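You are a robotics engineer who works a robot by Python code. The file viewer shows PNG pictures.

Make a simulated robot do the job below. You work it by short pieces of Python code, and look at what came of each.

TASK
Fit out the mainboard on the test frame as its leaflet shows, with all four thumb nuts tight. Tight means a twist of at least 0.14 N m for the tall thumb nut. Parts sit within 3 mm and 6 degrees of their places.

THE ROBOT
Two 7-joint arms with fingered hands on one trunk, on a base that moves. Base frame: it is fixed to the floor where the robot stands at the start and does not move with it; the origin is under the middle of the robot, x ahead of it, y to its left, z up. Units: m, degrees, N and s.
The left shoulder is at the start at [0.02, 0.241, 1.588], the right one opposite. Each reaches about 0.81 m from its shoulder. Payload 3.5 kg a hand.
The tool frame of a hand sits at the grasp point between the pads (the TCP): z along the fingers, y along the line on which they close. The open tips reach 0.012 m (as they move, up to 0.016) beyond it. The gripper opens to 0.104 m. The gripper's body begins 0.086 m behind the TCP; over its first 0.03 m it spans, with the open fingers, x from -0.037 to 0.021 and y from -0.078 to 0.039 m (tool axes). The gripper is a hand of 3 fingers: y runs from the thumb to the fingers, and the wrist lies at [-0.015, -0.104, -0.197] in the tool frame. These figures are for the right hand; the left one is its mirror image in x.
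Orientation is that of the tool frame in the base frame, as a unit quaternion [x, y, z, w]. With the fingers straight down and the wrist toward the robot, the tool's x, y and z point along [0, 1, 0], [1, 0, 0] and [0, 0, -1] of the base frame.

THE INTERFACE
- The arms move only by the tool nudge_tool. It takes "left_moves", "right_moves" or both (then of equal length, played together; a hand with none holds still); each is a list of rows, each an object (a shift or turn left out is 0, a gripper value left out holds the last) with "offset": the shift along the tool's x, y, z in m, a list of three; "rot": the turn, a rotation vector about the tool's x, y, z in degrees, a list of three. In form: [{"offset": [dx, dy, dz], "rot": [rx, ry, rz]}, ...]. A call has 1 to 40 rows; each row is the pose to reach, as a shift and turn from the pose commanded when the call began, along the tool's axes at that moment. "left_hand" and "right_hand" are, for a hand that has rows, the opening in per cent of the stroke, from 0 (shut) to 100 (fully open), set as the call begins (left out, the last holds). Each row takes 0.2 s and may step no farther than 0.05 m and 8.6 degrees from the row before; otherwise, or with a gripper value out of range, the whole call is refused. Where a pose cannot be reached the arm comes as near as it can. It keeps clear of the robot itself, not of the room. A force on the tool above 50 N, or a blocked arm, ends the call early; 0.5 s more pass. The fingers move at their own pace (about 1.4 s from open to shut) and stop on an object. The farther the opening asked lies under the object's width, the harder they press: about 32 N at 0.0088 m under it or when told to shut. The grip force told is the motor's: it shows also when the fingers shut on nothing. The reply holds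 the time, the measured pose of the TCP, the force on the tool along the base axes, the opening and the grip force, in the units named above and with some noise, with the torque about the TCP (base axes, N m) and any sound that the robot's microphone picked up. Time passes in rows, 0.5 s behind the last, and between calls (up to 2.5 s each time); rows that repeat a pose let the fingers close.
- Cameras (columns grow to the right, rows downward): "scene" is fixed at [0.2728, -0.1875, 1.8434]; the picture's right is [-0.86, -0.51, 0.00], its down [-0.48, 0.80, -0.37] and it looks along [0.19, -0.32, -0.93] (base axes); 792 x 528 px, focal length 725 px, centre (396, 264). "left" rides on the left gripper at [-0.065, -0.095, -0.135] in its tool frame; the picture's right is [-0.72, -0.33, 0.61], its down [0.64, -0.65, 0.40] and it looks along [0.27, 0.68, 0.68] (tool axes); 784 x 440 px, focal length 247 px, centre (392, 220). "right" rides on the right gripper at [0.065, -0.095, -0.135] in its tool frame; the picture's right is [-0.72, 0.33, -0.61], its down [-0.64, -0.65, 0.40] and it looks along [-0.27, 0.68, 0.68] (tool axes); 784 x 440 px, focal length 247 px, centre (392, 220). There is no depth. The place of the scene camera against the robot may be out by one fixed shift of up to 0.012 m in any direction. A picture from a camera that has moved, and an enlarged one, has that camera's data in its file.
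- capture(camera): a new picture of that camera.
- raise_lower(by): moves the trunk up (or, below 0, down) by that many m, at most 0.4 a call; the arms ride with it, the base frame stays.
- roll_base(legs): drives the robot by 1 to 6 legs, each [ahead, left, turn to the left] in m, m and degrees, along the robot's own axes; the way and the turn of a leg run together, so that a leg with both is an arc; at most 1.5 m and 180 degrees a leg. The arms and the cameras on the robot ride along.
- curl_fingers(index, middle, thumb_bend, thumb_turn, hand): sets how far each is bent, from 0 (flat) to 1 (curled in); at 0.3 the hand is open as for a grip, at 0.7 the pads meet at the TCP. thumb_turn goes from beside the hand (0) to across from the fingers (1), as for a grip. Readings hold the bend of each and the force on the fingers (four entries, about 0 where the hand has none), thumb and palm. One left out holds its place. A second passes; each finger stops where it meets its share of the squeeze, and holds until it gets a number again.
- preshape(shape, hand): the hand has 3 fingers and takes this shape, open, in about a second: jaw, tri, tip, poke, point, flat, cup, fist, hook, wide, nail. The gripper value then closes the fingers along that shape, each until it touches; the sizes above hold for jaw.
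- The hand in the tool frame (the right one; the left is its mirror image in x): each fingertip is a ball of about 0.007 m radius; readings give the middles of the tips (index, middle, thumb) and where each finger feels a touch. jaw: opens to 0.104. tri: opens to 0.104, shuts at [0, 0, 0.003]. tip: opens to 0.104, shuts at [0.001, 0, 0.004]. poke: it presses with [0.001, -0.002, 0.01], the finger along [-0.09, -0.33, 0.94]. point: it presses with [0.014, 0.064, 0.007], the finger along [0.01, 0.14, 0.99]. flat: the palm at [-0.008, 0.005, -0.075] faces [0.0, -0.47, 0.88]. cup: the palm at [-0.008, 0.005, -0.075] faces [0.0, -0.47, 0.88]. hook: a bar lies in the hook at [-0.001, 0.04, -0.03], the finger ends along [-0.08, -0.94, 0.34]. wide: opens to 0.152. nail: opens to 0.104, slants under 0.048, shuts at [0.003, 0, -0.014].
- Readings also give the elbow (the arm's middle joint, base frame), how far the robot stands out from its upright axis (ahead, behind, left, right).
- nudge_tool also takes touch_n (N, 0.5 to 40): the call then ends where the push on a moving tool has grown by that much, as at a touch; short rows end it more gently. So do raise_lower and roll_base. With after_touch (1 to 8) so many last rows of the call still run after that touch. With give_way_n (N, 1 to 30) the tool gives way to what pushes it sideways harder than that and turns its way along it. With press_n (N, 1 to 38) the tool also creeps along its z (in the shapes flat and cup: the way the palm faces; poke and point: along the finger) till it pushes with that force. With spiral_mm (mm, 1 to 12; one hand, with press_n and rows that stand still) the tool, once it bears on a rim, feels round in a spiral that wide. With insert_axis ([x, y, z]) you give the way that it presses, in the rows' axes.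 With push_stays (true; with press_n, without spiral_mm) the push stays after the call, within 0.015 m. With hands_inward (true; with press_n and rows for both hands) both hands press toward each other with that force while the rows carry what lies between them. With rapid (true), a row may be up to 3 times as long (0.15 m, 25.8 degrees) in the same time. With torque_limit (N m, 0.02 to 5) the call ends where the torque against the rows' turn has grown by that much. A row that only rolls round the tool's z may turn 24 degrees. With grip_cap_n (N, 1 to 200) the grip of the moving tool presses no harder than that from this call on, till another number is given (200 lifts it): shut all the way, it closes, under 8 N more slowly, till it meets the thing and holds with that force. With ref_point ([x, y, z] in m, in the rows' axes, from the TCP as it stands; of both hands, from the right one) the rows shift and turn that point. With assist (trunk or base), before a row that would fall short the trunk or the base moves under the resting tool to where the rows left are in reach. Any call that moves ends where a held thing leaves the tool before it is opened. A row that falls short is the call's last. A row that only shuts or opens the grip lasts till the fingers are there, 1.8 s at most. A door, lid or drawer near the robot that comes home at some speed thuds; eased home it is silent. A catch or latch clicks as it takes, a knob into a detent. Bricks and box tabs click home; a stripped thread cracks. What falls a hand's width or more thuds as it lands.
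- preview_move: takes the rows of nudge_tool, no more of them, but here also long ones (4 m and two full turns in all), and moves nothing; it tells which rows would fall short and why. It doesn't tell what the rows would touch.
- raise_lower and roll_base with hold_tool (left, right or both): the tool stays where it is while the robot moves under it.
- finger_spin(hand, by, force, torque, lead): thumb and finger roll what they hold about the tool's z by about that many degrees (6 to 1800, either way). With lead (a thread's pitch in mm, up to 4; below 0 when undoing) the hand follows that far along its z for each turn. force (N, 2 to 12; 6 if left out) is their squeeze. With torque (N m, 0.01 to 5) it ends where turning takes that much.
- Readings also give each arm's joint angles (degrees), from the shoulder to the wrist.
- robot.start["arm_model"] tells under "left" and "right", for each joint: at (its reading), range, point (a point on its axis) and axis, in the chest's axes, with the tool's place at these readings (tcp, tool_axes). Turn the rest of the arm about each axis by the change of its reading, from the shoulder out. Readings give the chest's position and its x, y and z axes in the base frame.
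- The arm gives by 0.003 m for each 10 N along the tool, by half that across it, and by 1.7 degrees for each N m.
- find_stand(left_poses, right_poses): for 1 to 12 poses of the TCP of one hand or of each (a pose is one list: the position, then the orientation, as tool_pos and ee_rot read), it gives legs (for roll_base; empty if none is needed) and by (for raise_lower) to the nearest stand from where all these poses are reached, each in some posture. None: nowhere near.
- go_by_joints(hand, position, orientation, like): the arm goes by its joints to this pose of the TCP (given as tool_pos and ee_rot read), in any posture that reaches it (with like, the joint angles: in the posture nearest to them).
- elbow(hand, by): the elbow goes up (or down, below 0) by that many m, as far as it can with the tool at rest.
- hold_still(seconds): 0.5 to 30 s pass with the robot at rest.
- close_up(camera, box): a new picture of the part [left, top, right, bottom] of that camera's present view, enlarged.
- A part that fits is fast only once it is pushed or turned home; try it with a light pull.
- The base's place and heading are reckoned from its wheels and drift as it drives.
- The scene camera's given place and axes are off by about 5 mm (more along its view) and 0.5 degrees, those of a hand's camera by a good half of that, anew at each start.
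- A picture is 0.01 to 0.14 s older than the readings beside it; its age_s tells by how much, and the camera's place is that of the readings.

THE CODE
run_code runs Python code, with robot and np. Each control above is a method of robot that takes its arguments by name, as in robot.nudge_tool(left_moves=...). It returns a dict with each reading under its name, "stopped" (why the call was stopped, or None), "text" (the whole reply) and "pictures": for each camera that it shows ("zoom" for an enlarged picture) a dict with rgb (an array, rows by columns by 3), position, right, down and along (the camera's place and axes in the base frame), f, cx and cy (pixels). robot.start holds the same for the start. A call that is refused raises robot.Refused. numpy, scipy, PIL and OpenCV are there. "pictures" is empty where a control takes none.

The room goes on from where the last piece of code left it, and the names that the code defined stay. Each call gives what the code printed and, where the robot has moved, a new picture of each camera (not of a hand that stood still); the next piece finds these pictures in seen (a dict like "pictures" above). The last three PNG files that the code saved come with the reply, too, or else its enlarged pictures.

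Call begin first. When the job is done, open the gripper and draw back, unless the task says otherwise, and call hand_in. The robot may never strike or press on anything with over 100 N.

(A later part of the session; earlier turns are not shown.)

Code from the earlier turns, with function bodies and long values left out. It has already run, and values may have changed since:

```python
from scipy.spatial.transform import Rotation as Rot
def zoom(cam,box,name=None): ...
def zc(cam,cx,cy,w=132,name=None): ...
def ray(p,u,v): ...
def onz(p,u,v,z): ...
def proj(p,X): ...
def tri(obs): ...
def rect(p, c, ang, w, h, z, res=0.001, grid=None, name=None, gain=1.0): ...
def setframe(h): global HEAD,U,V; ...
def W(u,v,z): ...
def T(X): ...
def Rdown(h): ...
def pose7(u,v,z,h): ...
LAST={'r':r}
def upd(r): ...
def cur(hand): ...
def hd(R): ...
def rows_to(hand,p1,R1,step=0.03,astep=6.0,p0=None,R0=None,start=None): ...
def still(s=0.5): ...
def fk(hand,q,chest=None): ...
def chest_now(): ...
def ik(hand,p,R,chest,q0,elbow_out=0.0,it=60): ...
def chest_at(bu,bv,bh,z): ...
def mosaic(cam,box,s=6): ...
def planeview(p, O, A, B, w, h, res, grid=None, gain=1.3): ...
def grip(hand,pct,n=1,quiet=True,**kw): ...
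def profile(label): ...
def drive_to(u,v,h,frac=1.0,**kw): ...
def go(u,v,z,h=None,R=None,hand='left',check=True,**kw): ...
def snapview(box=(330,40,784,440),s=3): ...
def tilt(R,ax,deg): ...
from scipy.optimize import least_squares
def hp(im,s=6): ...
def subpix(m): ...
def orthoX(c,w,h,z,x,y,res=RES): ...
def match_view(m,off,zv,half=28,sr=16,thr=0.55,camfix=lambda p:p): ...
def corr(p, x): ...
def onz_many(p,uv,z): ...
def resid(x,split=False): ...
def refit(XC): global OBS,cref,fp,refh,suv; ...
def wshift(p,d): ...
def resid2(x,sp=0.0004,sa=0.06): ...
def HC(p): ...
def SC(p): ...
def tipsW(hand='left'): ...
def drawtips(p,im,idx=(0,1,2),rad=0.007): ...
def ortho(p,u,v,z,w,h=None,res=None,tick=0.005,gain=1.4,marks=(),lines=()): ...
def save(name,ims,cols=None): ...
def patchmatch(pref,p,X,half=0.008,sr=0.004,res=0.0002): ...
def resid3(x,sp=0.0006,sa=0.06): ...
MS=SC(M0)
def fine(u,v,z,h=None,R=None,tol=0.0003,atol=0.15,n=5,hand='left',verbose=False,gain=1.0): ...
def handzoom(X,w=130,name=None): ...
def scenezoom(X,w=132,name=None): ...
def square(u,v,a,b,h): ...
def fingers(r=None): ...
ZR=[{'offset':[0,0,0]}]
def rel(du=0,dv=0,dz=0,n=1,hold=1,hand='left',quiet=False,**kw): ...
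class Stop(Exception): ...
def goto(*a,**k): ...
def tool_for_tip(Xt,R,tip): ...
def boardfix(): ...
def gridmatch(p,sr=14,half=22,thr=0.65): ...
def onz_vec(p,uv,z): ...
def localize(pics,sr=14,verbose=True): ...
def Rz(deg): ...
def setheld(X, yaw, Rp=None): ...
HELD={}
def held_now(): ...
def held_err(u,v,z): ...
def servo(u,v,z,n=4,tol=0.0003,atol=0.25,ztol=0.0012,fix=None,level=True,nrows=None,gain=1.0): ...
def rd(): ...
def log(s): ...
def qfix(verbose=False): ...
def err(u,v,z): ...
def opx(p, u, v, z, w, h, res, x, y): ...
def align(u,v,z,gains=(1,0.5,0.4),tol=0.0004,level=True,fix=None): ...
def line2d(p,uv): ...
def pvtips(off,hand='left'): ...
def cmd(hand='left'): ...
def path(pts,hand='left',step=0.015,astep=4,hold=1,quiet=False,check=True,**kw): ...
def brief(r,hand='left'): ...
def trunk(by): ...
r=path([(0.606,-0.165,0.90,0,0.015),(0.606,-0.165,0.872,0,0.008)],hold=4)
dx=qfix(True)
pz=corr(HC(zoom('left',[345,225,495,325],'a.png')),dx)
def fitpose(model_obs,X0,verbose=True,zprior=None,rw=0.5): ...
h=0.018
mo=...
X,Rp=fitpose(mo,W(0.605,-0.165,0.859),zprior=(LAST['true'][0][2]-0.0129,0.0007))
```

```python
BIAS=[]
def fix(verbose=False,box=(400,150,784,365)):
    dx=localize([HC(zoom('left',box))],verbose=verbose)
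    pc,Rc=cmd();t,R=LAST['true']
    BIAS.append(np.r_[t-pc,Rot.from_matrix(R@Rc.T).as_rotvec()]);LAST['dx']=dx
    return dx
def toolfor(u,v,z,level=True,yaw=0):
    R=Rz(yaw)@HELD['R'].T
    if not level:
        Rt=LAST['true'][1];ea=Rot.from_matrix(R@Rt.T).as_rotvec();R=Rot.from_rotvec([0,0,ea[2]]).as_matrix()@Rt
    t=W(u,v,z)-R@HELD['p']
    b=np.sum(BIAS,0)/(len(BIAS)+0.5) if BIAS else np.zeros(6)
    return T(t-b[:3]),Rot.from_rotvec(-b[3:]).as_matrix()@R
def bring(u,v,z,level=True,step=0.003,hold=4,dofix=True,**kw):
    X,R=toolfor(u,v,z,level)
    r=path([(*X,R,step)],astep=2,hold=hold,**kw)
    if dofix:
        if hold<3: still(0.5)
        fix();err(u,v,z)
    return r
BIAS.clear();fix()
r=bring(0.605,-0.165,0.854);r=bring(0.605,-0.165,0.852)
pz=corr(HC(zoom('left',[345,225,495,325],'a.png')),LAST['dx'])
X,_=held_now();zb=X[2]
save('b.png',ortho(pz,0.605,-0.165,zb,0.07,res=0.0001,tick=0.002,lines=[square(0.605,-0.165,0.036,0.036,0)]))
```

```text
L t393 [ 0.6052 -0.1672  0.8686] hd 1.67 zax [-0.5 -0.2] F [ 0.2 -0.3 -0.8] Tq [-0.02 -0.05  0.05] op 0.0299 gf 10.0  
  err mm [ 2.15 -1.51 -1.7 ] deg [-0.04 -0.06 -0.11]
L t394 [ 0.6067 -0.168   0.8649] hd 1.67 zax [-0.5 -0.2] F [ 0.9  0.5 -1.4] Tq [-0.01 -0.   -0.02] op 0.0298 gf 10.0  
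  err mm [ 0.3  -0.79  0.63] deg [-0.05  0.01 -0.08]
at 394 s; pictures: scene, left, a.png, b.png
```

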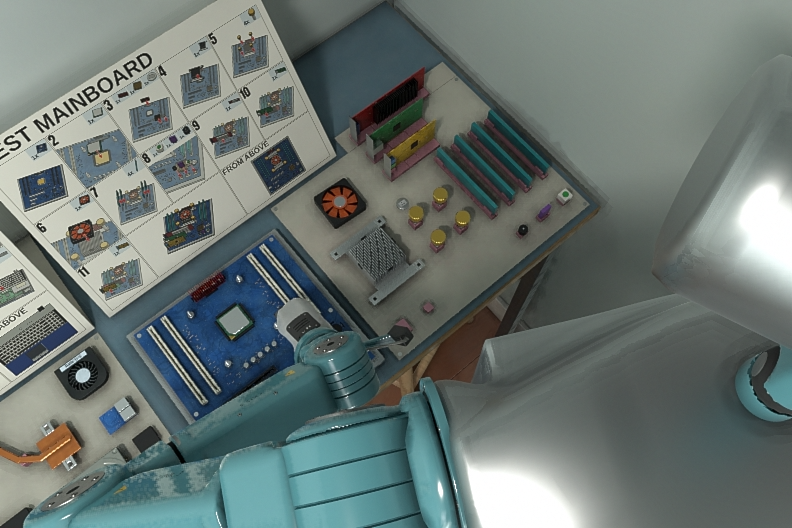

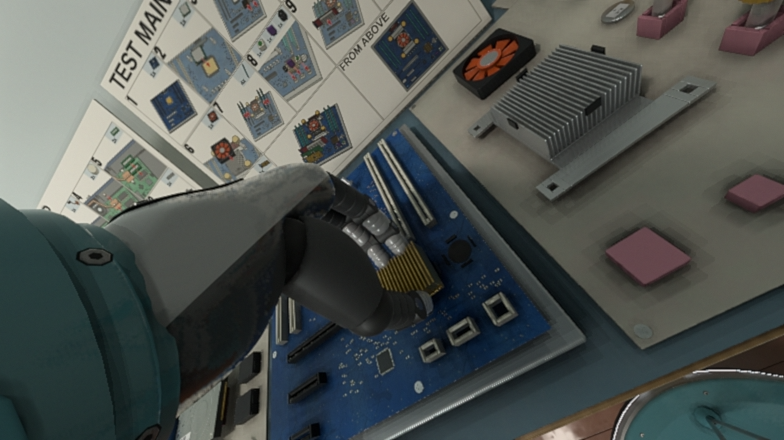

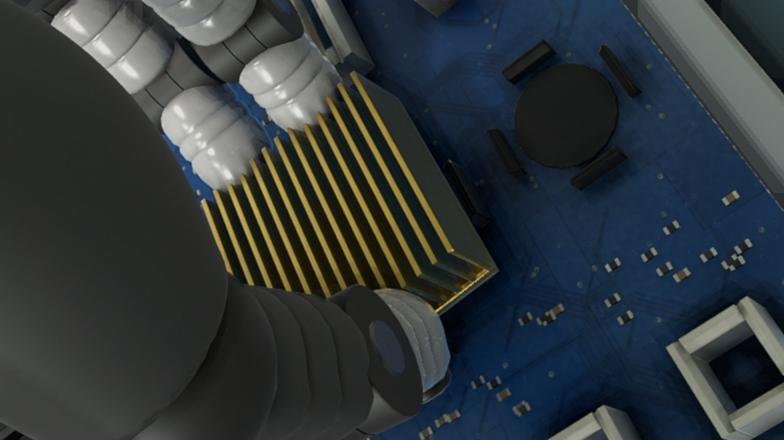

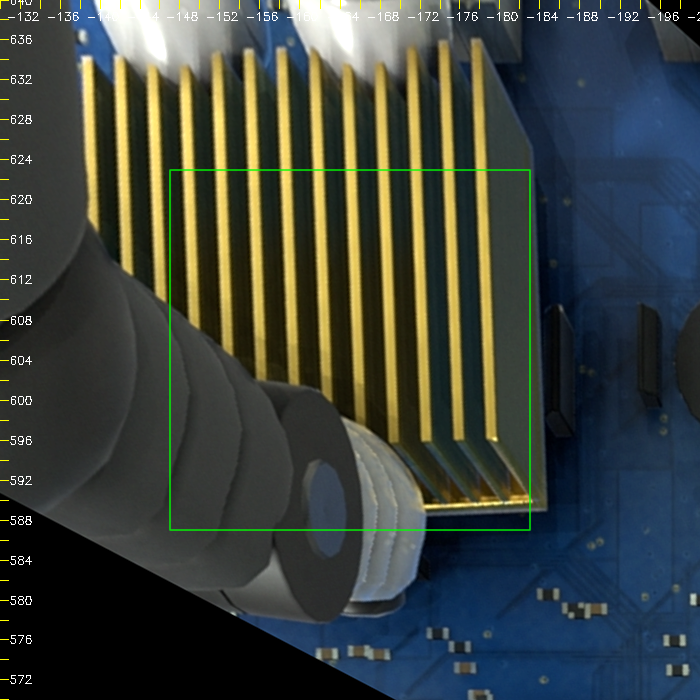

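```python
setheld(W(0.6063,-0.1659,zb),2.2)
r=bring(0.605,-0.165,0.8515,level=False)
pz=corr(HC(zoom('left',[345,225,495,325])),LAST['dx']);X,_=held_now()
im1=ortho(pz,0.605,-0.165,X[2],0.07,res=0.0001,tick=0.002,lines=[square(0.605,-0.165,0.036,0.036,0)])
r=bring(0.605,-0.165,0.8435,level=False,step=0.001,hold=0,touch_n=3);fingers()
pz=corr(HC(zoom('left',[345,225,495,325],'a.png')),LAST['dx']);X,_=held_now()
save('b.png',[im1,ortho(pz,0.605,-0.165,X[2],0.07,res=0.0001,tick=0.002,lines=[square(0.605,-0.165,0.036,0.036,0)])])
```

```text
L t395 [ 0.6055 -0.1663  0.8653] hd -0.30 zax [-0.6 -0.1] F [-0.4  0.7  0.7] Tq [ 0.02 -0.03 -0.03] op 0.0298 gf 10.2  
  err mm [-0.61 -0.33  0.26] deg [-0.04 -0.06 -0.12]
L t397 [ 0.6067 -0.1662  0.8585] hd -0.30 zax [-0.5 -0.1] F [ 1.9  0.3 -2. ] Tq [-0.01 -0.04 -0.02] op 0.0298 gf 10.6 TOUCH stopped in row 8 ( ['heard: snap']
  err mm [-0.36 -0.5  -1.14] deg [-0.1  -0.02 -0.16]
   tips [[-0.0056, 0.0206, 0.0042], [0.0116, 0.022, 0.0038], [-0.0002, -0.0245, 0.0026]] ff [7.4, 3.6, 0.0, 0.0, 10.0, 0.0] [('left_touch', [[-0.0058, 0.0171, 0.0042], [0.0112, 0.0169, 0.0033], [-0.0003, -0.019, 0.0032]])]
at 398 s; pictures: scene, left, a.png, b.png
```

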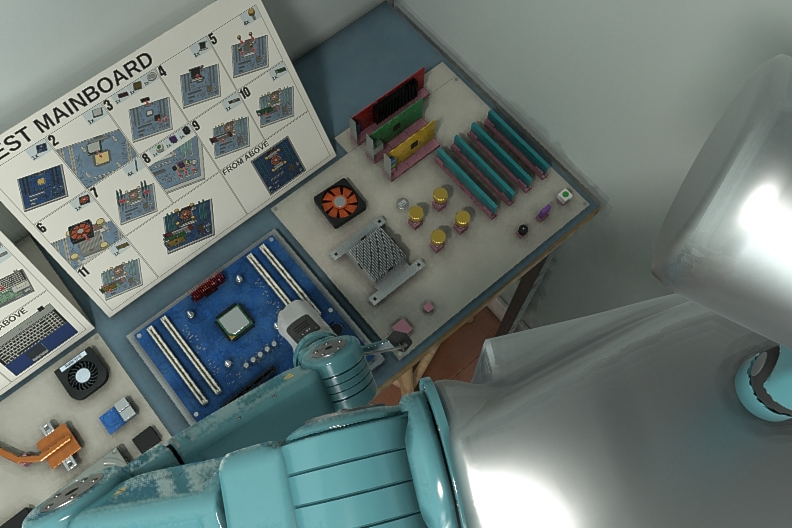

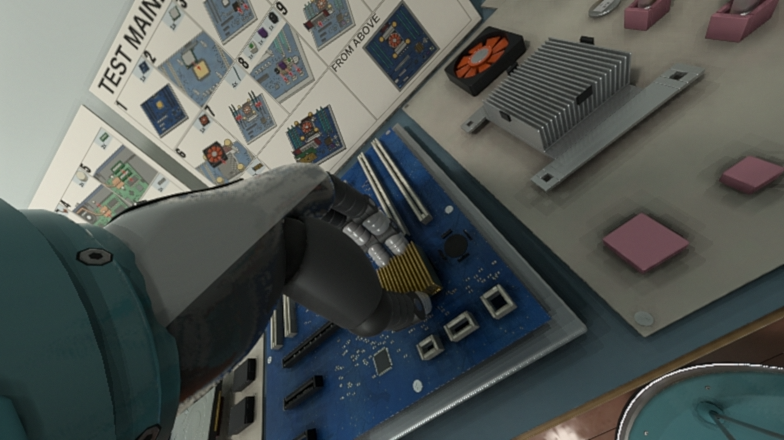

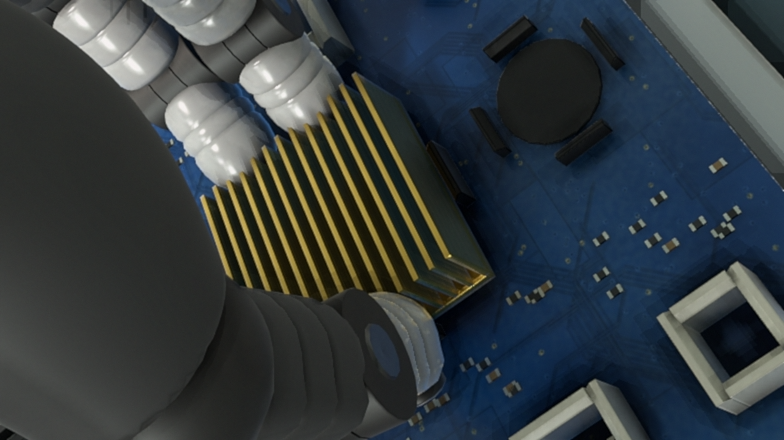

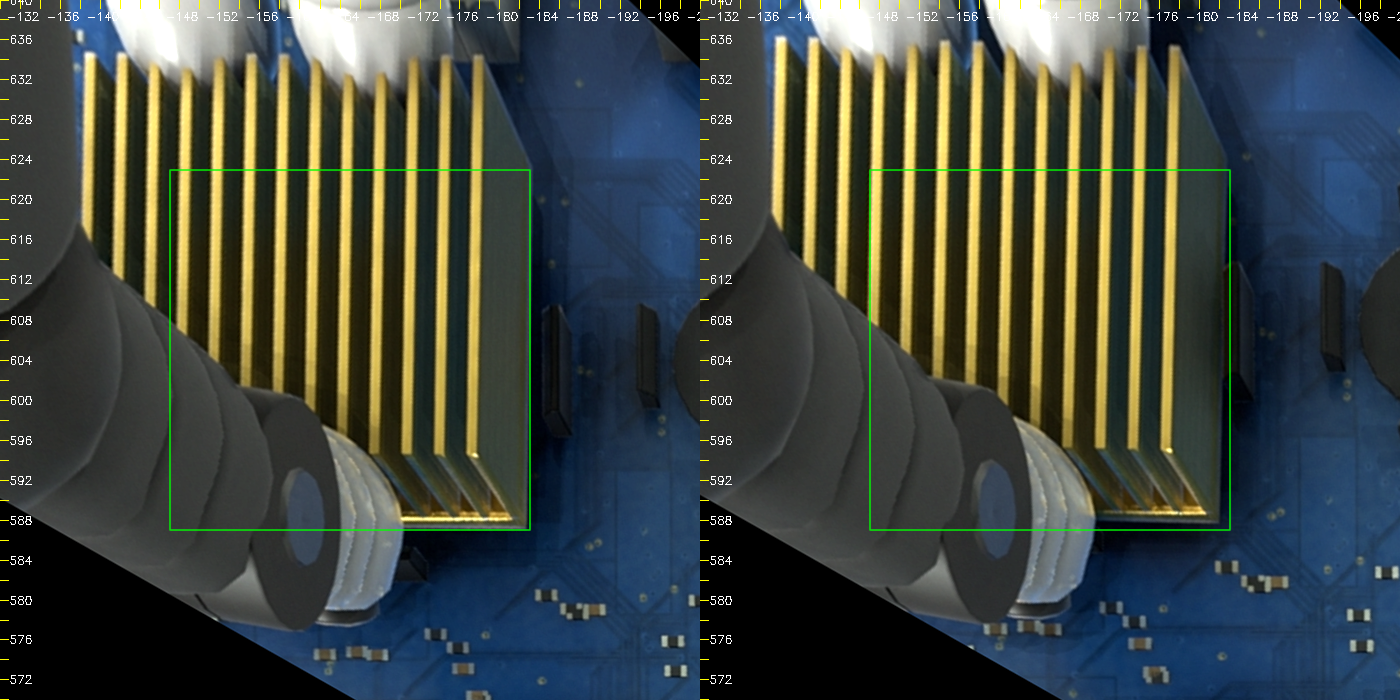

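```python
r=upd(robot.nudge_tool(left_moves=ZR*4,press_n=3));brief(r)
r=grip('left',43,n=4);r=rel(dz=0.045,n=5)
r=path([(0.68,-0.30,0.93,-45,0.02)],hold=1)
trunk(-0.07)
r=path([(0.72,-0.40,0.93,-80,0.02)],hold=3)
ps=scenezoom(W(0.605,-0.18,0.855),100);pz=handzoom(W(0.7045,-0.412,0.828),200,'b.png')
save('a.png',[ortho(ps,0.605,-0.18,0.8605,0.09,0.06,res=0.00015,tick=0.002,lines=[square(0.605,-0.165,0.036,0.036,0)])]+[ortho(p,0.70,-0.41,0.8284,0.09,0.06,res=0.00015,tick=0.002) for p in (MS,pz)])
```

```text
L t399 [ 0.6068 -0.1664  0.858 ] hd -0.30 zax [-0.5 -0.1] F [-0.1  0.9  4.7] Tq [ 0.01 -0.02  0.  ] op 0.0299 gf 10.0  
L t402 [ 0.6054 -0.167   0.9019] hd -0.30 zax [-0.6 -0.1] F [-0.   0.1  0.1] Tq [-0.02  0.    0.02] op 0.0448 gf 0.1  
L t405 [ 0.6795 -0.2997  0.9313] hd -45.21 zax [0.  0.2] F [ 0.5  0.6 -0.1] Tq [0.01 0.03 0.02] op 0.0448 gf 0.0  
L t407 [ 0.6796 -0.2991  0.9325] hd -45.10 zax [0.1 0.1] F [-0.4 -0.8 -0.6] Tq [-0.02  0.03 -0.01] op 0.0448 gf 0.1  
chest [0.1473, -0.3703, 1.2763] Relbow [ 0.1307 -0.5304  0.972 ] Lelbow [0.6041 0.0644 1.1378] [42.9, 57.7, -63.5, 129.6, 29.9, -66.8, 52.2]
L t409 [ 0.7203 -0.3989  0.9295] hd -79.94 zax [-0.1 -0. ] F [-0.3 -0.5  0.5] Tq [-0.01  0.01  0.  ] op 0.0448 gf 0.1
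at 409 s; pictures: scene, right, left, b.png, a.png
```

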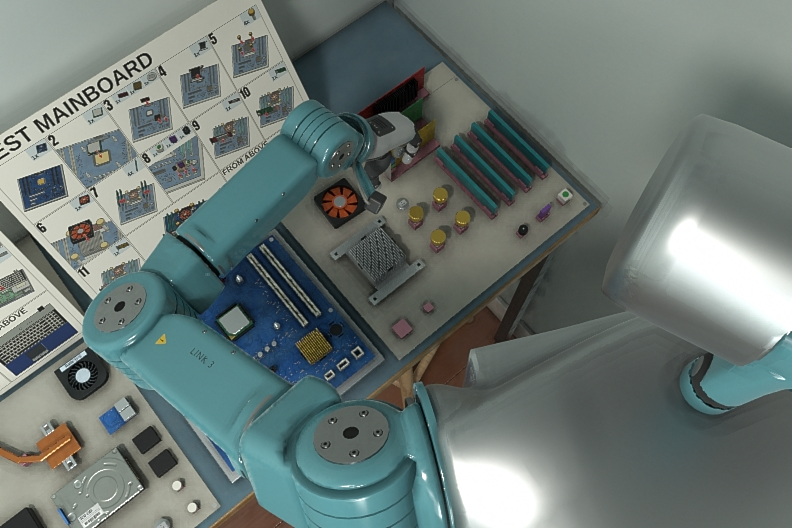

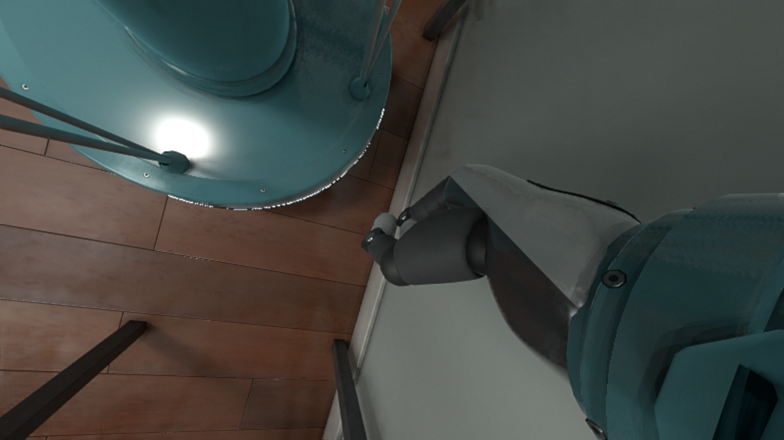

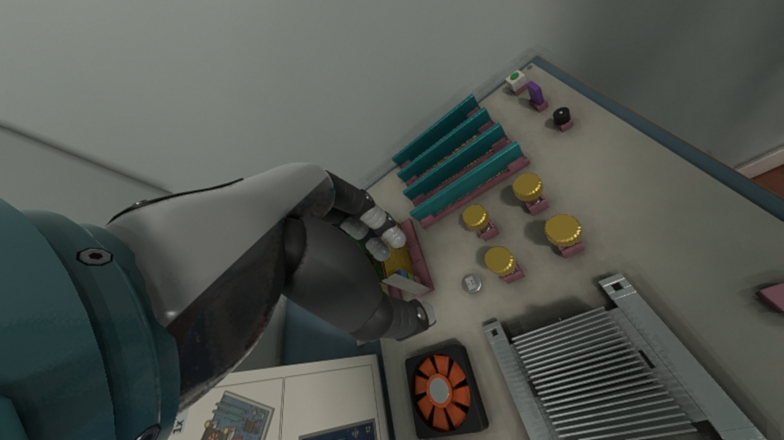

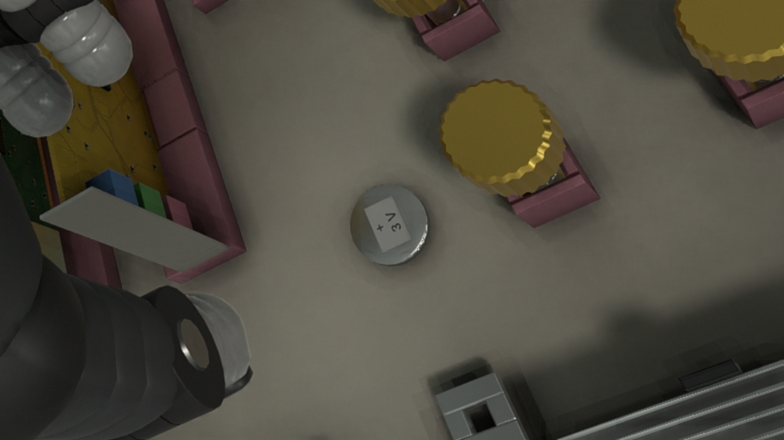

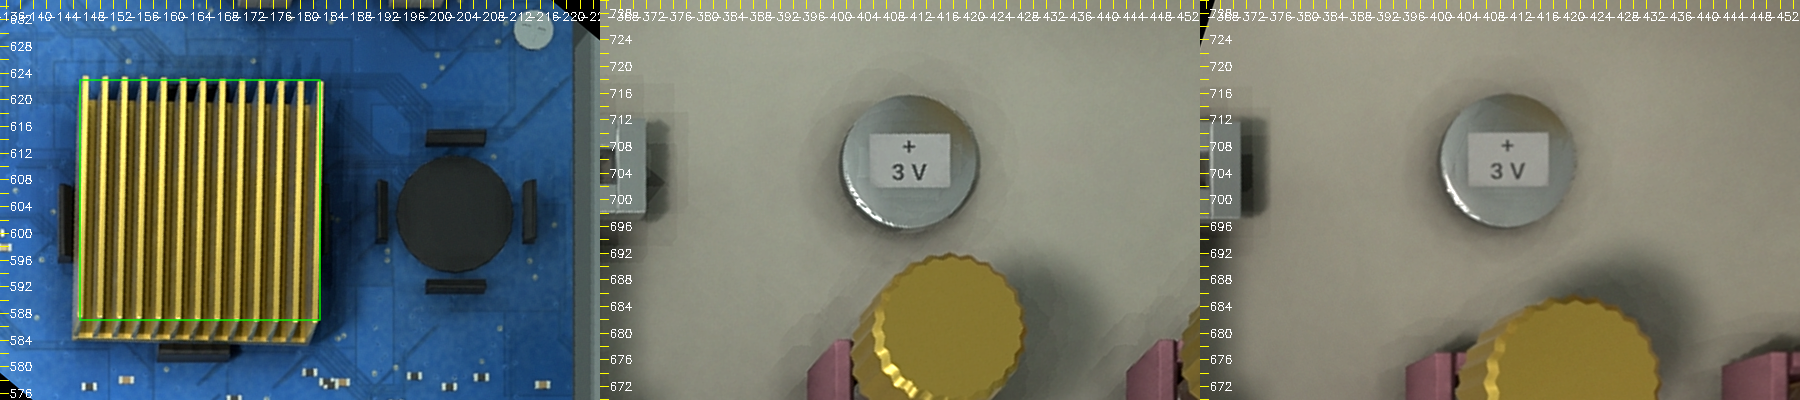

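```python
r=upd(robot.preshape(shape='nail',hand='left'));r=grip('left',29,n=5,quiet=False);fingers()
def toolx(h): return np.array([-np.sin(np.radians(h)),np.cos(np.radians(h))])
def tooly(h): return np.array([np.cos(np.radians(h)),np.sin(np.radians(h))])
c=np.array([0.7058,-0.4114])+0.001*toolx(-55)+0.0007*tooly(-55)
r=path([(*c,0.92,-55,0.02),(*c,0.875,-55,0.012)],hold=0)
r=path([(*c,0.835,-55,0.005)],hold=2,touch_n=2.5);assert not r['stopped']
pz=handzoom(W(0.7058,-0.4114,0.828),160,'a.png');tp=T(tipsW())
save('b.png',ortho(pz,0.7058,-0.4114,0.8284,0.07,res=0.0001,tick=0.002,marks=[tp[0],tp[2],(0.7058,-0.4114)],lines=[tp[[0,2]]]))
```

```text
L t413 [ 0.7202 -0.399   0.9295] hd -79.94 zax [-0.1 -0. ] F [ 0.6  0.2 -0.6] Tq [ 0.02  0.01 -0.02] op 0.0305 gf 0.0  
   tips [[-0.0018, 0.0227, -0.0136], [0.0092, -0.004, -0.047], [-0.002, -0.0224, -0.0148]] ff [0.0, 0.0, 0.0, 0.1, 0.1, 0.0] []
L t416 [ 0.7079 -0.41    0.8749] hd -54.90 zax [0.1 0.1] F [-0.2  0.3  0.1] Tq [ 0.01  0.01 -0.01] op 0.0306 gf 0.0  
L t418 [ 0.7076 -0.4115  0.8357] hd -54.90 zax [0.1 0.1] F [0.9 0.  0. ] Tq [ 0.01 -0.01 -0.01] op 0.0306 gf 0.1
at 418 s; pictures: scene, left, a.png, b.png
```

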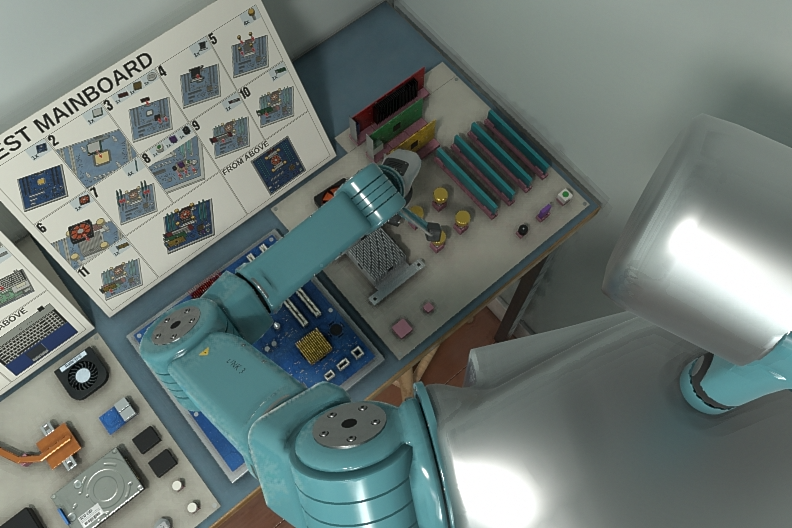

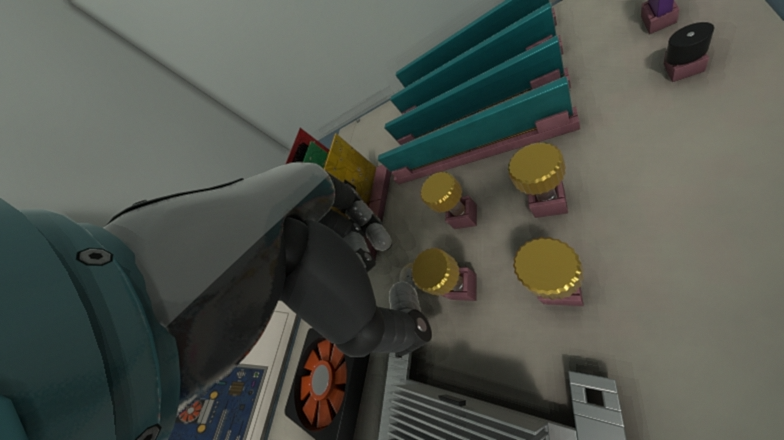

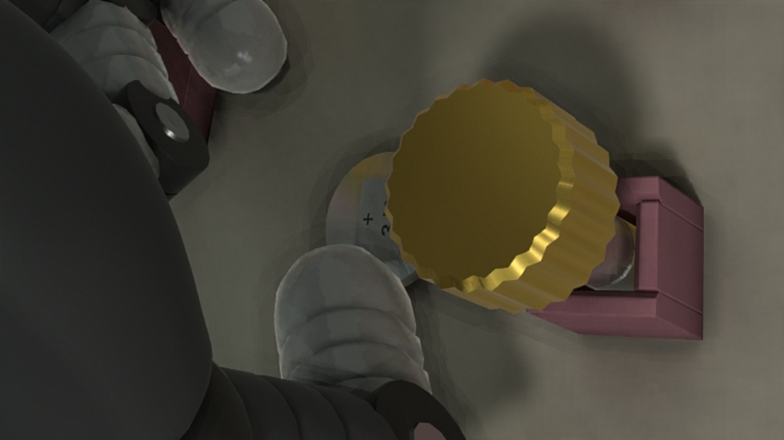

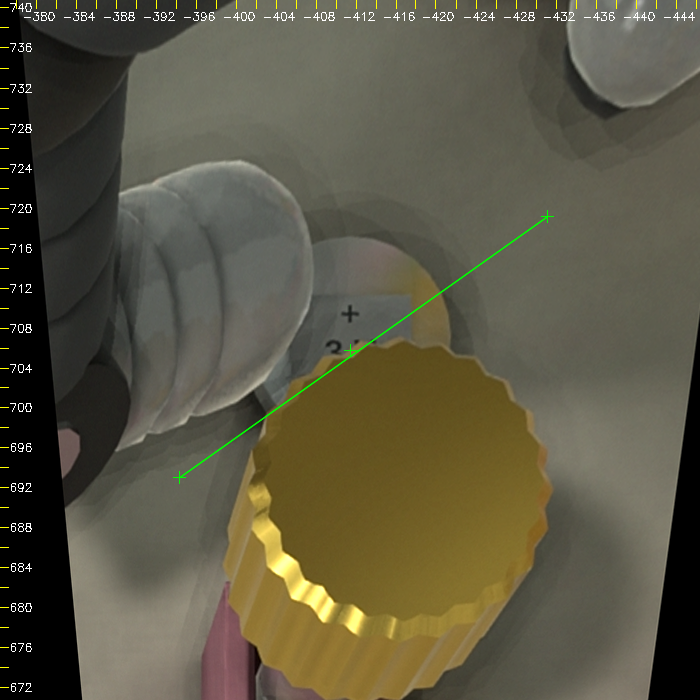

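```python
c=np.array([0.7058,-0.4114])+0.0025*toolx(-55)+0.0007*tooly(-55)
Rb=Rdown(-55)@Rot.from_euler('x',0.4,degrees=True).as_matrix()
r=path([(*c,0.8205,Rb,0.003)],hold=1,touch_n=2.5)
r=upd(robot.nudge_tool(left_moves=ZR*6,press_n=3));brief(r);fingers()
r=upd(robot.nudge_tool(left_moves=ZR*10,left_hand=0,grip_cap_n=5,press_n=3));brief(r);fingers()
r=rel(dz=0.005,n=2);fingers()
ims=[]
for i in range(2):
    pz=HC(zoom('left',[340,225,470,298]));ims.append(pz['rgb'][:,100:600])
    if i<1: r=still(4);fingers()
save('a.png',ims)
```

```text
L t419 [ 0.709  -0.4115  0.8203] hd -54.90 zax [-0.4  0.5] F [ 0.8  0.1 -0.3] Tq [-0.01 -0.03 -0.01] op 0.0306 gf 0.1  
L t421 [ 0.7091 -0.4118  0.8157] hd -54.90 zax [-0.3  0.1] F [1.  0.  3.2] Tq [-0.04 -0.01 -0.01] op 0.0311 gf 0.1  
   tips [[-0.0018, 0.0227, -0.0136], [0.0092, -0.004, -0.047], [-0.002, -0.0224, -0.0148]] ff [3.4, 0.0, 0.0, 0.0, 0.0, 0.0] [('left_touch', [[-0.0062, 0.0177, -0.0068], None, None])]
L t424 [ 0.7082 -0.4115  0.8164] hd -54.90 zax [-0.3  0.4] F [0.5 0.1 2.4] Tq [-0.01 -0.01  0.01] op 0.0148 gf 4.7  
   tips [[-0.0036, 0.0135, -0.0148], [0.0091, -0.0028, -0.0568], [-0.0019, -0.016, -0.0153]] ff [5.3, 0.0, 0.0, 0.0, 6.0, 0.0] [('left_touch', [[-0.0024, 0.0088, -0.0101], None, [-0.0007, -0.0113, -0.008]])]
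L t425 [ 0.7091 -0.4113  0.8208] hd -54.90 zax [-0.2  0.4] F [-0.5  0.3 -0.3] Tq [-0.    0.03  0.01] op 0.0144 gf 4.8  
   tips [[-0.0036, 0.0135, -0.0148], [0.0091, -0.0028, -0.0568], [-0.0019, -0.016, -0.0153]] ff [4.5, 0.1, 0.0, 0.0, 4.5, 0.1] [('left_touch', [[-0.0029, 0.0092, -0.0077], None, [-0.0008, -0.011, -0.0075]])]
   tips [[-0.0036, 0.0135, -0.0148], [0.0091, -0.0028, -0.0568], [-0.0019, -0.016, -0.0153]] ff [4.5, 0.1, 0.0, 0.1, 4.4, 0.1] [('left_touch', [[-0.0033, 0.0091, -0.009], None, [-0.0006, -0.0107, -0.0081]])]
at 429 s; pictures: scene, left, a.png
```

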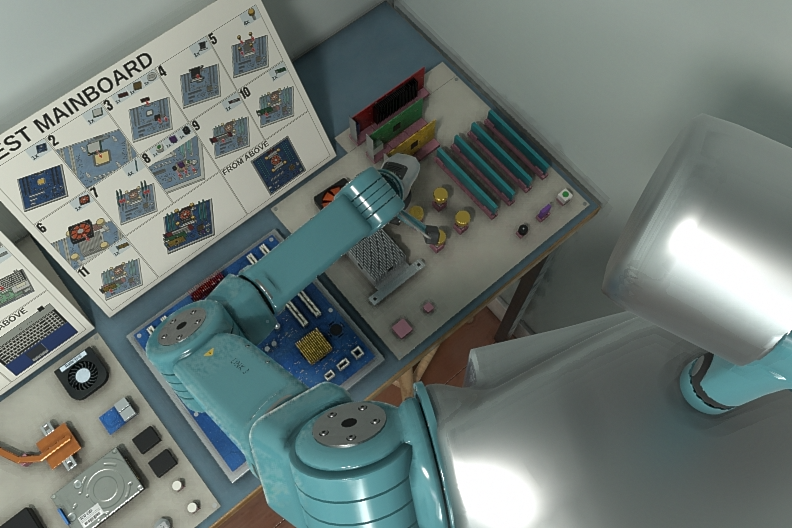

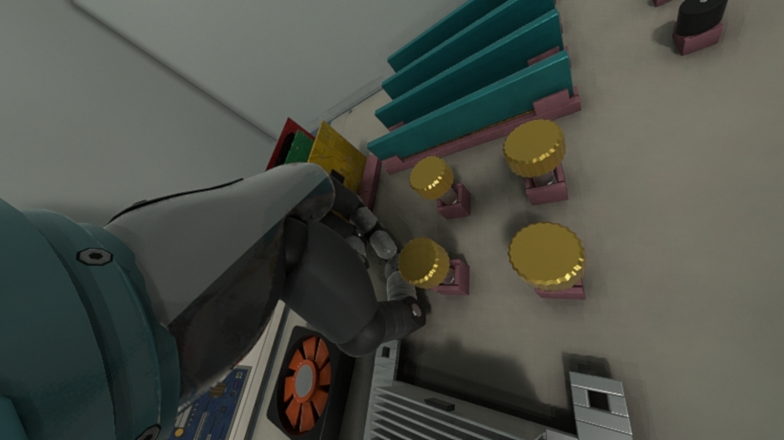

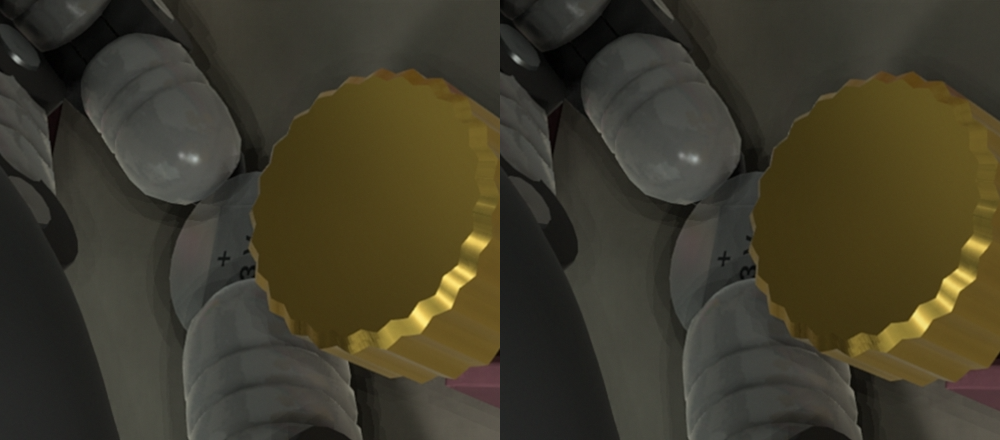

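```python
r=path([(0.7088,-0.4113,0.874,Rb,0.008),(0.543,-0.463,0.874,Rb,0.015),(0.543,-0.463,0.822,Rb,0.006)],hold=1);fingers()
r=rel(dz=-0.008,n=6,hold=0,touch_n=1.5);fingers()
r=grip('left',29,n=4,quiet=False)
r=rel(dz=0.06,n=8)
r=path([(0.542,-0.463,0.88,-8,0.02)],hold=3)
pz=handzoom(W(0.541,-0.463,0.828),130,'a.png')
save('b.png',ortho(pz,0.541,-0.463,0.8284,0.05,res=0.0001,tick=0.002))
```

```text
L t435 [ 0.5423 -0.4629  0.8227] hd -54.90 zax [-0.3  0.4] F [-0.3  0.2 -0.2] Tq [0.01 0.03 0.  ] op 0.0144 gf 4.9  
   tips [[-0.0036, 0.0135, -0.0148], [0.0091, -0.0028, -0.0568], [-0.0024, -0.016, -0.0149]] ff [4.4, 0.1, 0.1, 0.1, 4.3, 0.0] [('left_touch', [[-0.0015, 0.0092, -0.0079], None, [-0.0013, -0.0103, -0.0076]])]
L t436 [ 0.5425 -0.4637  0.8173] hd -54.90 zax [-0.3  0.4] F [0.9 0.2 0.6] Tq [-0.01 -0.03  0.03] op 0.0144 gf 5.1 TOUCH stopped in row 6 ( 
   tips [[-0.0036, 0.0135, -0.0148], [0.0091, -0.0028, -0.0568], [-0.0024, -0.016, -0.0149]] ff [5.1, 0.1, 0.1, 0.1, 4.8, 0.0] [('left_touch', [[-0.002, 0.0085, -0.0085], None, [0.0001, -0.0105, -0.008]])]
L t438 [ 0.5425 -0.4638  0.8171] hd -54.90 zax [-0.3  0.4] F [-0.3 -0.4 -0.1] Tq [ 0.01 -0.04  0.  ] op 0.0297 gf 0.1  
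L t440 [ 0.5429 -0.4631  0.8779] hd -54.90 zax [-0.3  0.4] F [ 0.4 -0.6  0.5] Tq [ 0.01  0.   -0.01] op 0.0297 gf 0.0  
L t443 [ 0.5426 -0.4634  0.8797] hd -7.84 zax [-0.2 -0. ] F [ 0.1  0.7 -0.4] Tq [-0.    0.01 -0.02] op 0.0297 gf 0.0
at 443 s; pictures: scene, left, a.png, b.png
```

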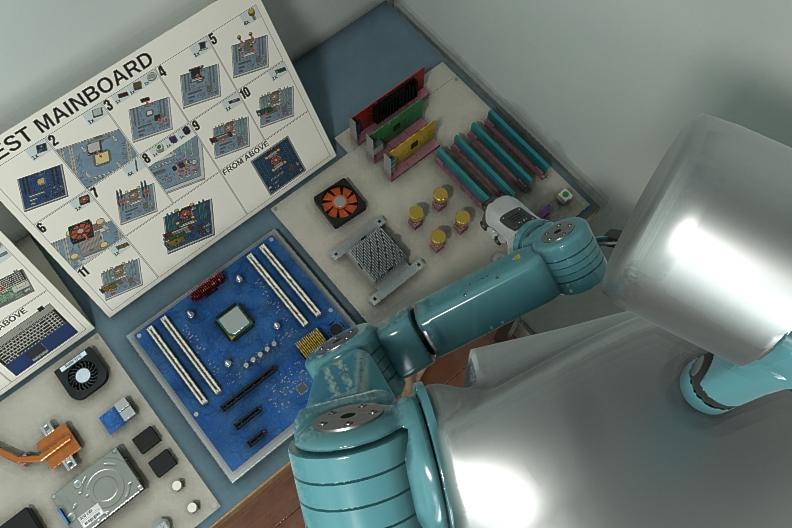

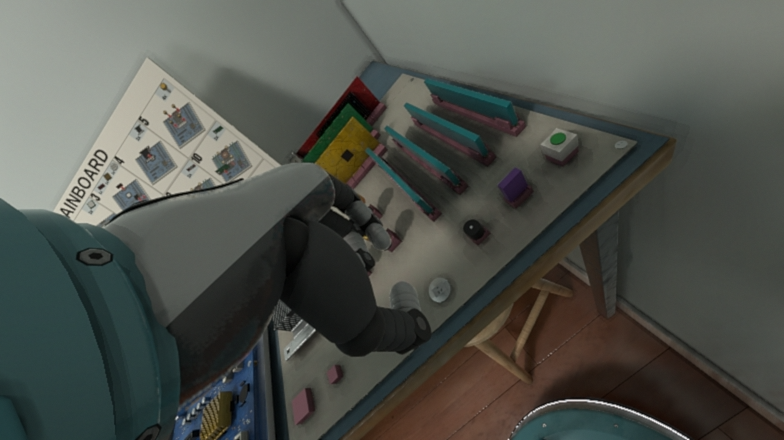

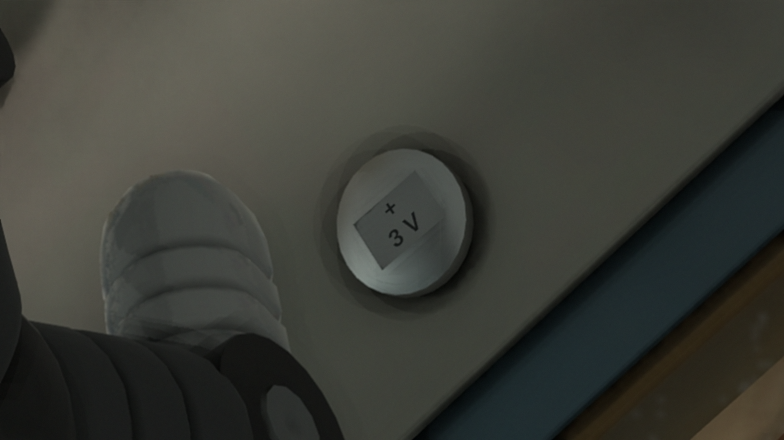

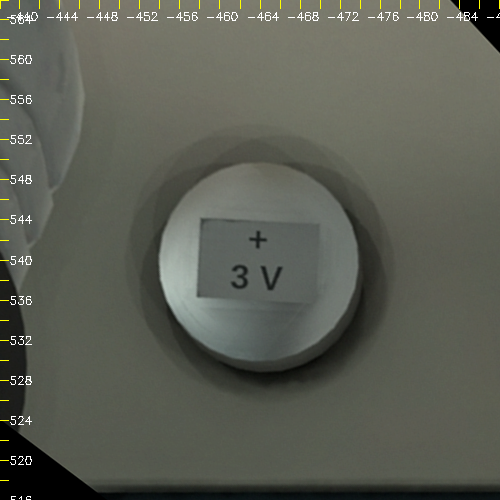

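```python
trunk(0.06)
def pvpath(pts,step=0.02,astep=5):
    p0,R0=cmd();rows=[];st=(p0,R0)
    for q in pts:
        R=Rdown(q[3]) if np.isscalar(q[3]) else q[3]
        rows+=rows_to('left',W(*q[:3]),R,step,astep,p0,R0,st);st=(W(*q[:3]),R)
    print(len(rows),robot.preview_move(left_moves=rows)['text'].split('\n')[0])
pvpath([(0.541,-0.4615,0.815,-8),(0.541,-0.4615,0.865,-8),(0.607,-0.2025,0.865,-5),(0.607,-0.2025,0.838,-5)])
c=np.array([0.5407,-0.4639])+0.0022*toolx(-8)+0.0007*tooly(-8)
Rb=Rdown(-8)
r=path([(*c,0.84,Rb,0.008),(*c,0.8205,Rb,0.003)],hold=1,touch_n=2.5)
r=upd(robot.nudge_tool(left_moves=ZR*6,press_n=3));brief(r);fingers()
pz=handzoom(W(0.541,-0.463,0.828),130,'a.png');tp=T(tipsW())
save('b.png',ortho(pz,0.541,-0.463,0.8284,0.06,res=0.0001,tick=0.002,marks=[tp[0],tp[2]],lines=[tp[[0,2]]]))
```

```text
L t445 [ 0.5415 -0.4631  0.8787] hd -8.00 zax [-0.2 -0.1] F [-0.3 -0.3  0.3] Tq [ 0.   -0.01 -0.02] op 0.0297 gf 0.1  
chest [0.1381, -0.3616, 1.3341] Relbow [ 0.1324 -0.5288  1.0324] Lelbow [ 0.4933 -0.1597  1.0639] [28.1, 3.9, -74.5, 95.4, -11.6, -99.4, 89.3]
23 every row is in reach
L t448 [ 0.5417 -0.4607  0.8193] hd -8.00 zax [-0.1 -0.1] F [ 0.4 -0.3 -0.2] Tq [-0.03 -0.01  0.03] op 0.0297 gf 0.0  
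L t450 [ 0.5415 -0.46    0.8145] hd -8.00 zax [-0.1 -0.2] F [ 1.  -0.1  3.1] Tq [-0.05 -0.03  0.  ] op 0.0304 gf 0.2  
   tips [[-0.0018, 0.0233, -0.0149], [0.008, -0.0043, -0.0476], [-0.0017, -0.0236, -0.0147]] ff [2.5, 0.0, 0.0, 0.0, 0.3, 0.0] [('left_touch', [[-0.0058, 0.0188, -0.0067], None, [-0.0016, -0.0219, -0.0069]])]
at 450 s; pictures: scene, right, left, a.png, b.png
```

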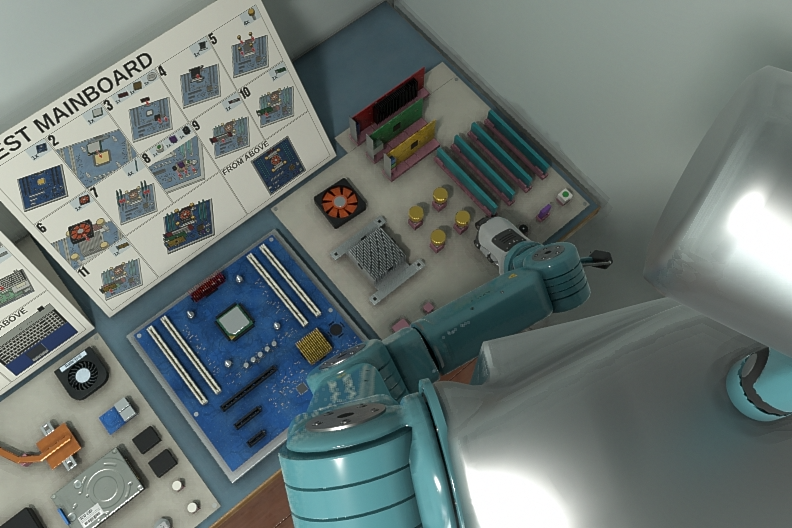

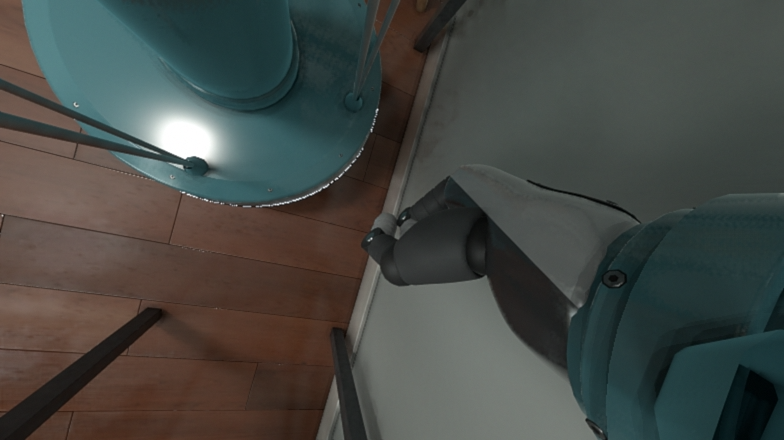

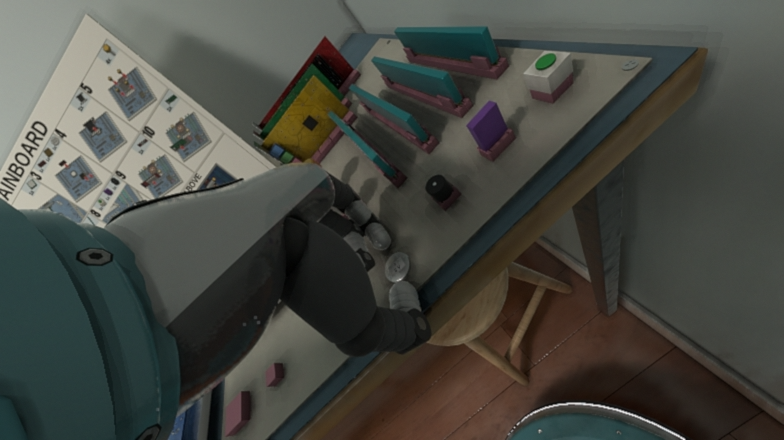

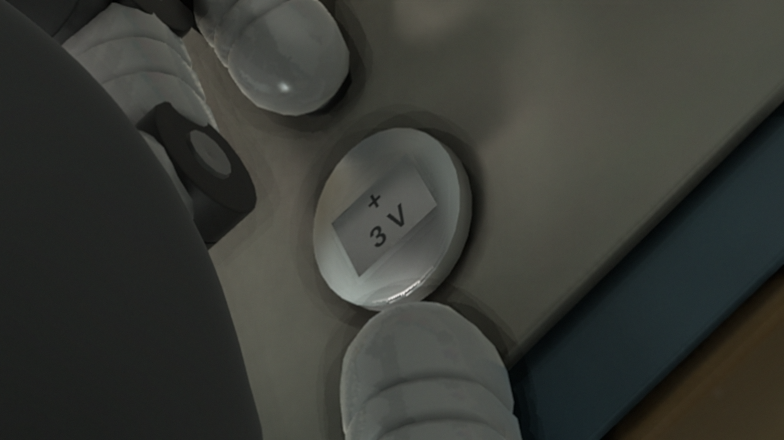

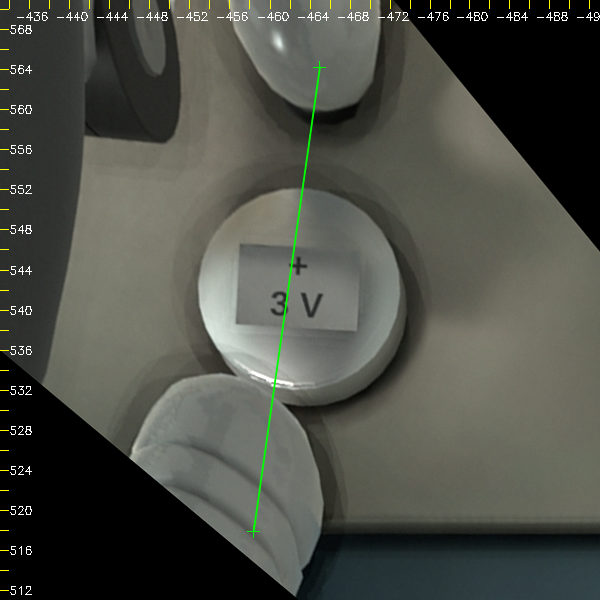

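```python
r=upd(robot.nudge_tool(left_moves=ZR*10,left_hand=0,grip_cap_n=5,press_n=3));brief(r);fingers()
r=rel(dz=0.005,n=2);fingers()
a=HC(zoom('left',[340,225,470,298]))['rgb'][:,100:600];r=still(2);fingers();b=HC(zoom('left',[340,225,470,298]))['rgb'][:,100:600]
save('a.png',[a,b])
```

```text
L t452 [ 0.5409 -0.4611  0.8177] hd -7.90 zax [-0.1 -0.2] F [-0.5  0.3  4.1] Tq [ 0.   -0.01  0.  ] op 0.0143 gf 4.2  
   tips [[-0.003, 0.0141, -0.0138], [0.0091, -0.0032, -0.0576], [-0.0033, -0.0162, -0.0151]] ff [5.9, 0.0, 0.1, 0.0, 5.4, 0.0] [('left_touch', [[-0.0024, 0.0091, -0.0088], None, [-0.004, -0.0114, -0.0095]])]
L t453 [ 0.5409 -0.4602  0.8205] hd -7.90 zax [-0.1 -0.2] F [ 0.3 -0.5  0.2] Tq [-0.    0.01  0.  ] op 0.0143 gf 4.6  
   tips [[-0.0037, 0.0144, -0.0125], [0.0091, -0.0032, -0.0576], [-0.0033, -0.0162, -0.0151]] ff [4.5, 0.0, 0.1, 0.0, 4.4, 0.1] [('left_touch', [[-0.0018, 0.0086, -0.0075], None, [-0.0034, -0.0097, -0.0079]])]
   tips [[-0.0029, 0.0143, -0.014], [0.0091, -0.002, -0.0572], [-0.0033, -0.0162, -0.0151]] ff [5.3, 0.1, 0.0, 0.0, 5.1, 0.0] [('left_touch', [[-0.0024, 0.0098, -0.0085], None, [-0.0032, -0.0112, -0.0078]])]
at 455 s; pictures: scene, left, a.png
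```

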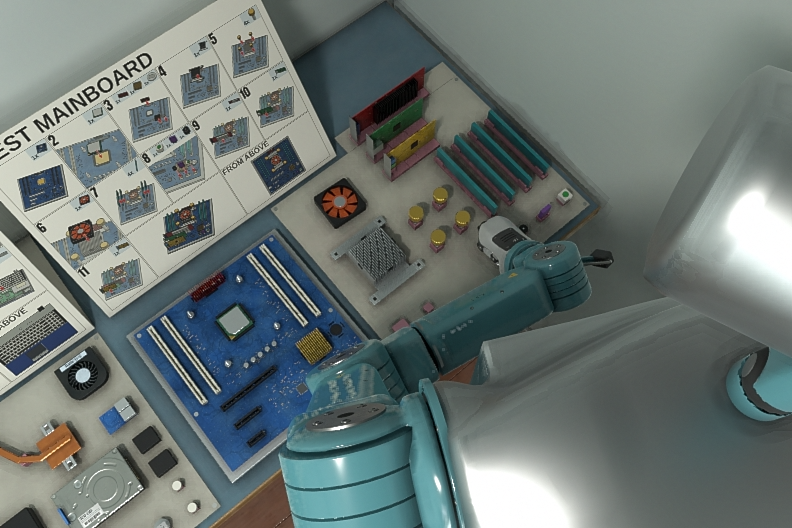

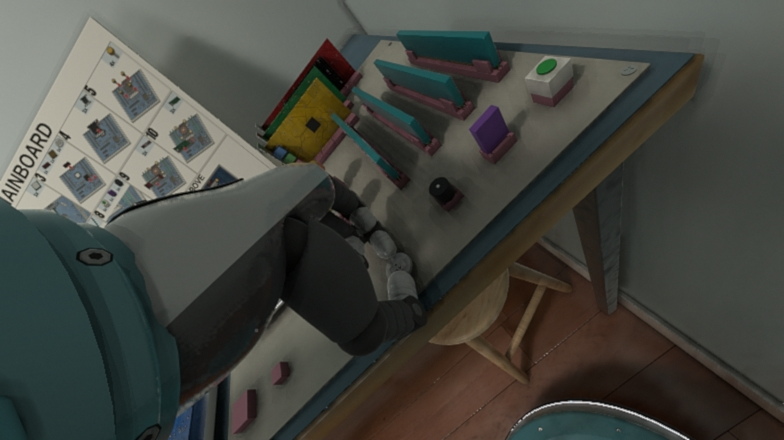

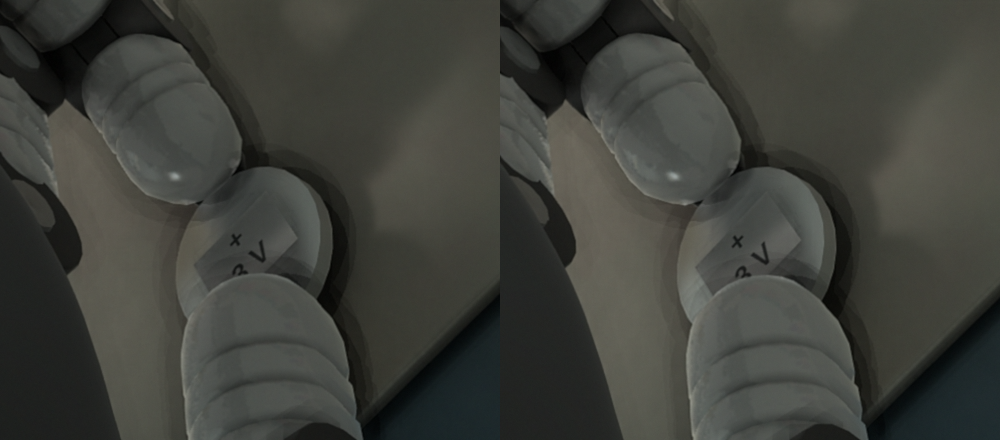

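```python
r=path([(0.5415,-0.461,0.868,-8,0.008),(0.58,-0.33,0.868,-7,0.015),(0.608,-0.2023,0.868,-5,0.015),(0.608,-0.2023,0.849,-5,0.005)],hold=3);fingers()
BIAS.clear();dx=fix(True)
pz=corr(HC(zoom('left',[340,225,470,298],'a.png')),dx)
zt=LAST['true'][0][2]+0.0085+0.0032
save('b.png',ortho(pz,0.6068,-0.2048,zt,0.05,res=0.0001,tick=0.002,marks=[(0.6068,-0.2048)]))
print(zt,T(LAST['true'][0]))
```

```text
L t461 [ 0.6085 -0.2023  0.8502] hd -5.01 zax [ 0.3 -0.1] F [-0.2  0.6  1.4] Tq [ 0.   -0.01 -0.01] op 0.0147 gf 2.9  
   tips [[-0.003, 0.0135, -0.0138], [0.0094, -0.004, -0.0536], [-0.0017, -0.0171, -0.0154]] ff [2.6, 0.0, 0.0, 0.1, 2.5, 0.0] [('left_touch', [[-0.0022, 0.0077, -0.0069], None, [-0.0036, -0.0121, -0.0069]])]
localize n 9 res 0.011 mm true-read TCP mm [ 0.45 -0.16  0.59] rot [ 0.01  0.   -0.04]
0.8624852457084994 [ 0.609  -0.2025  0.8508]
at 461 s; pictures: scene, left, a.png, b.png
```

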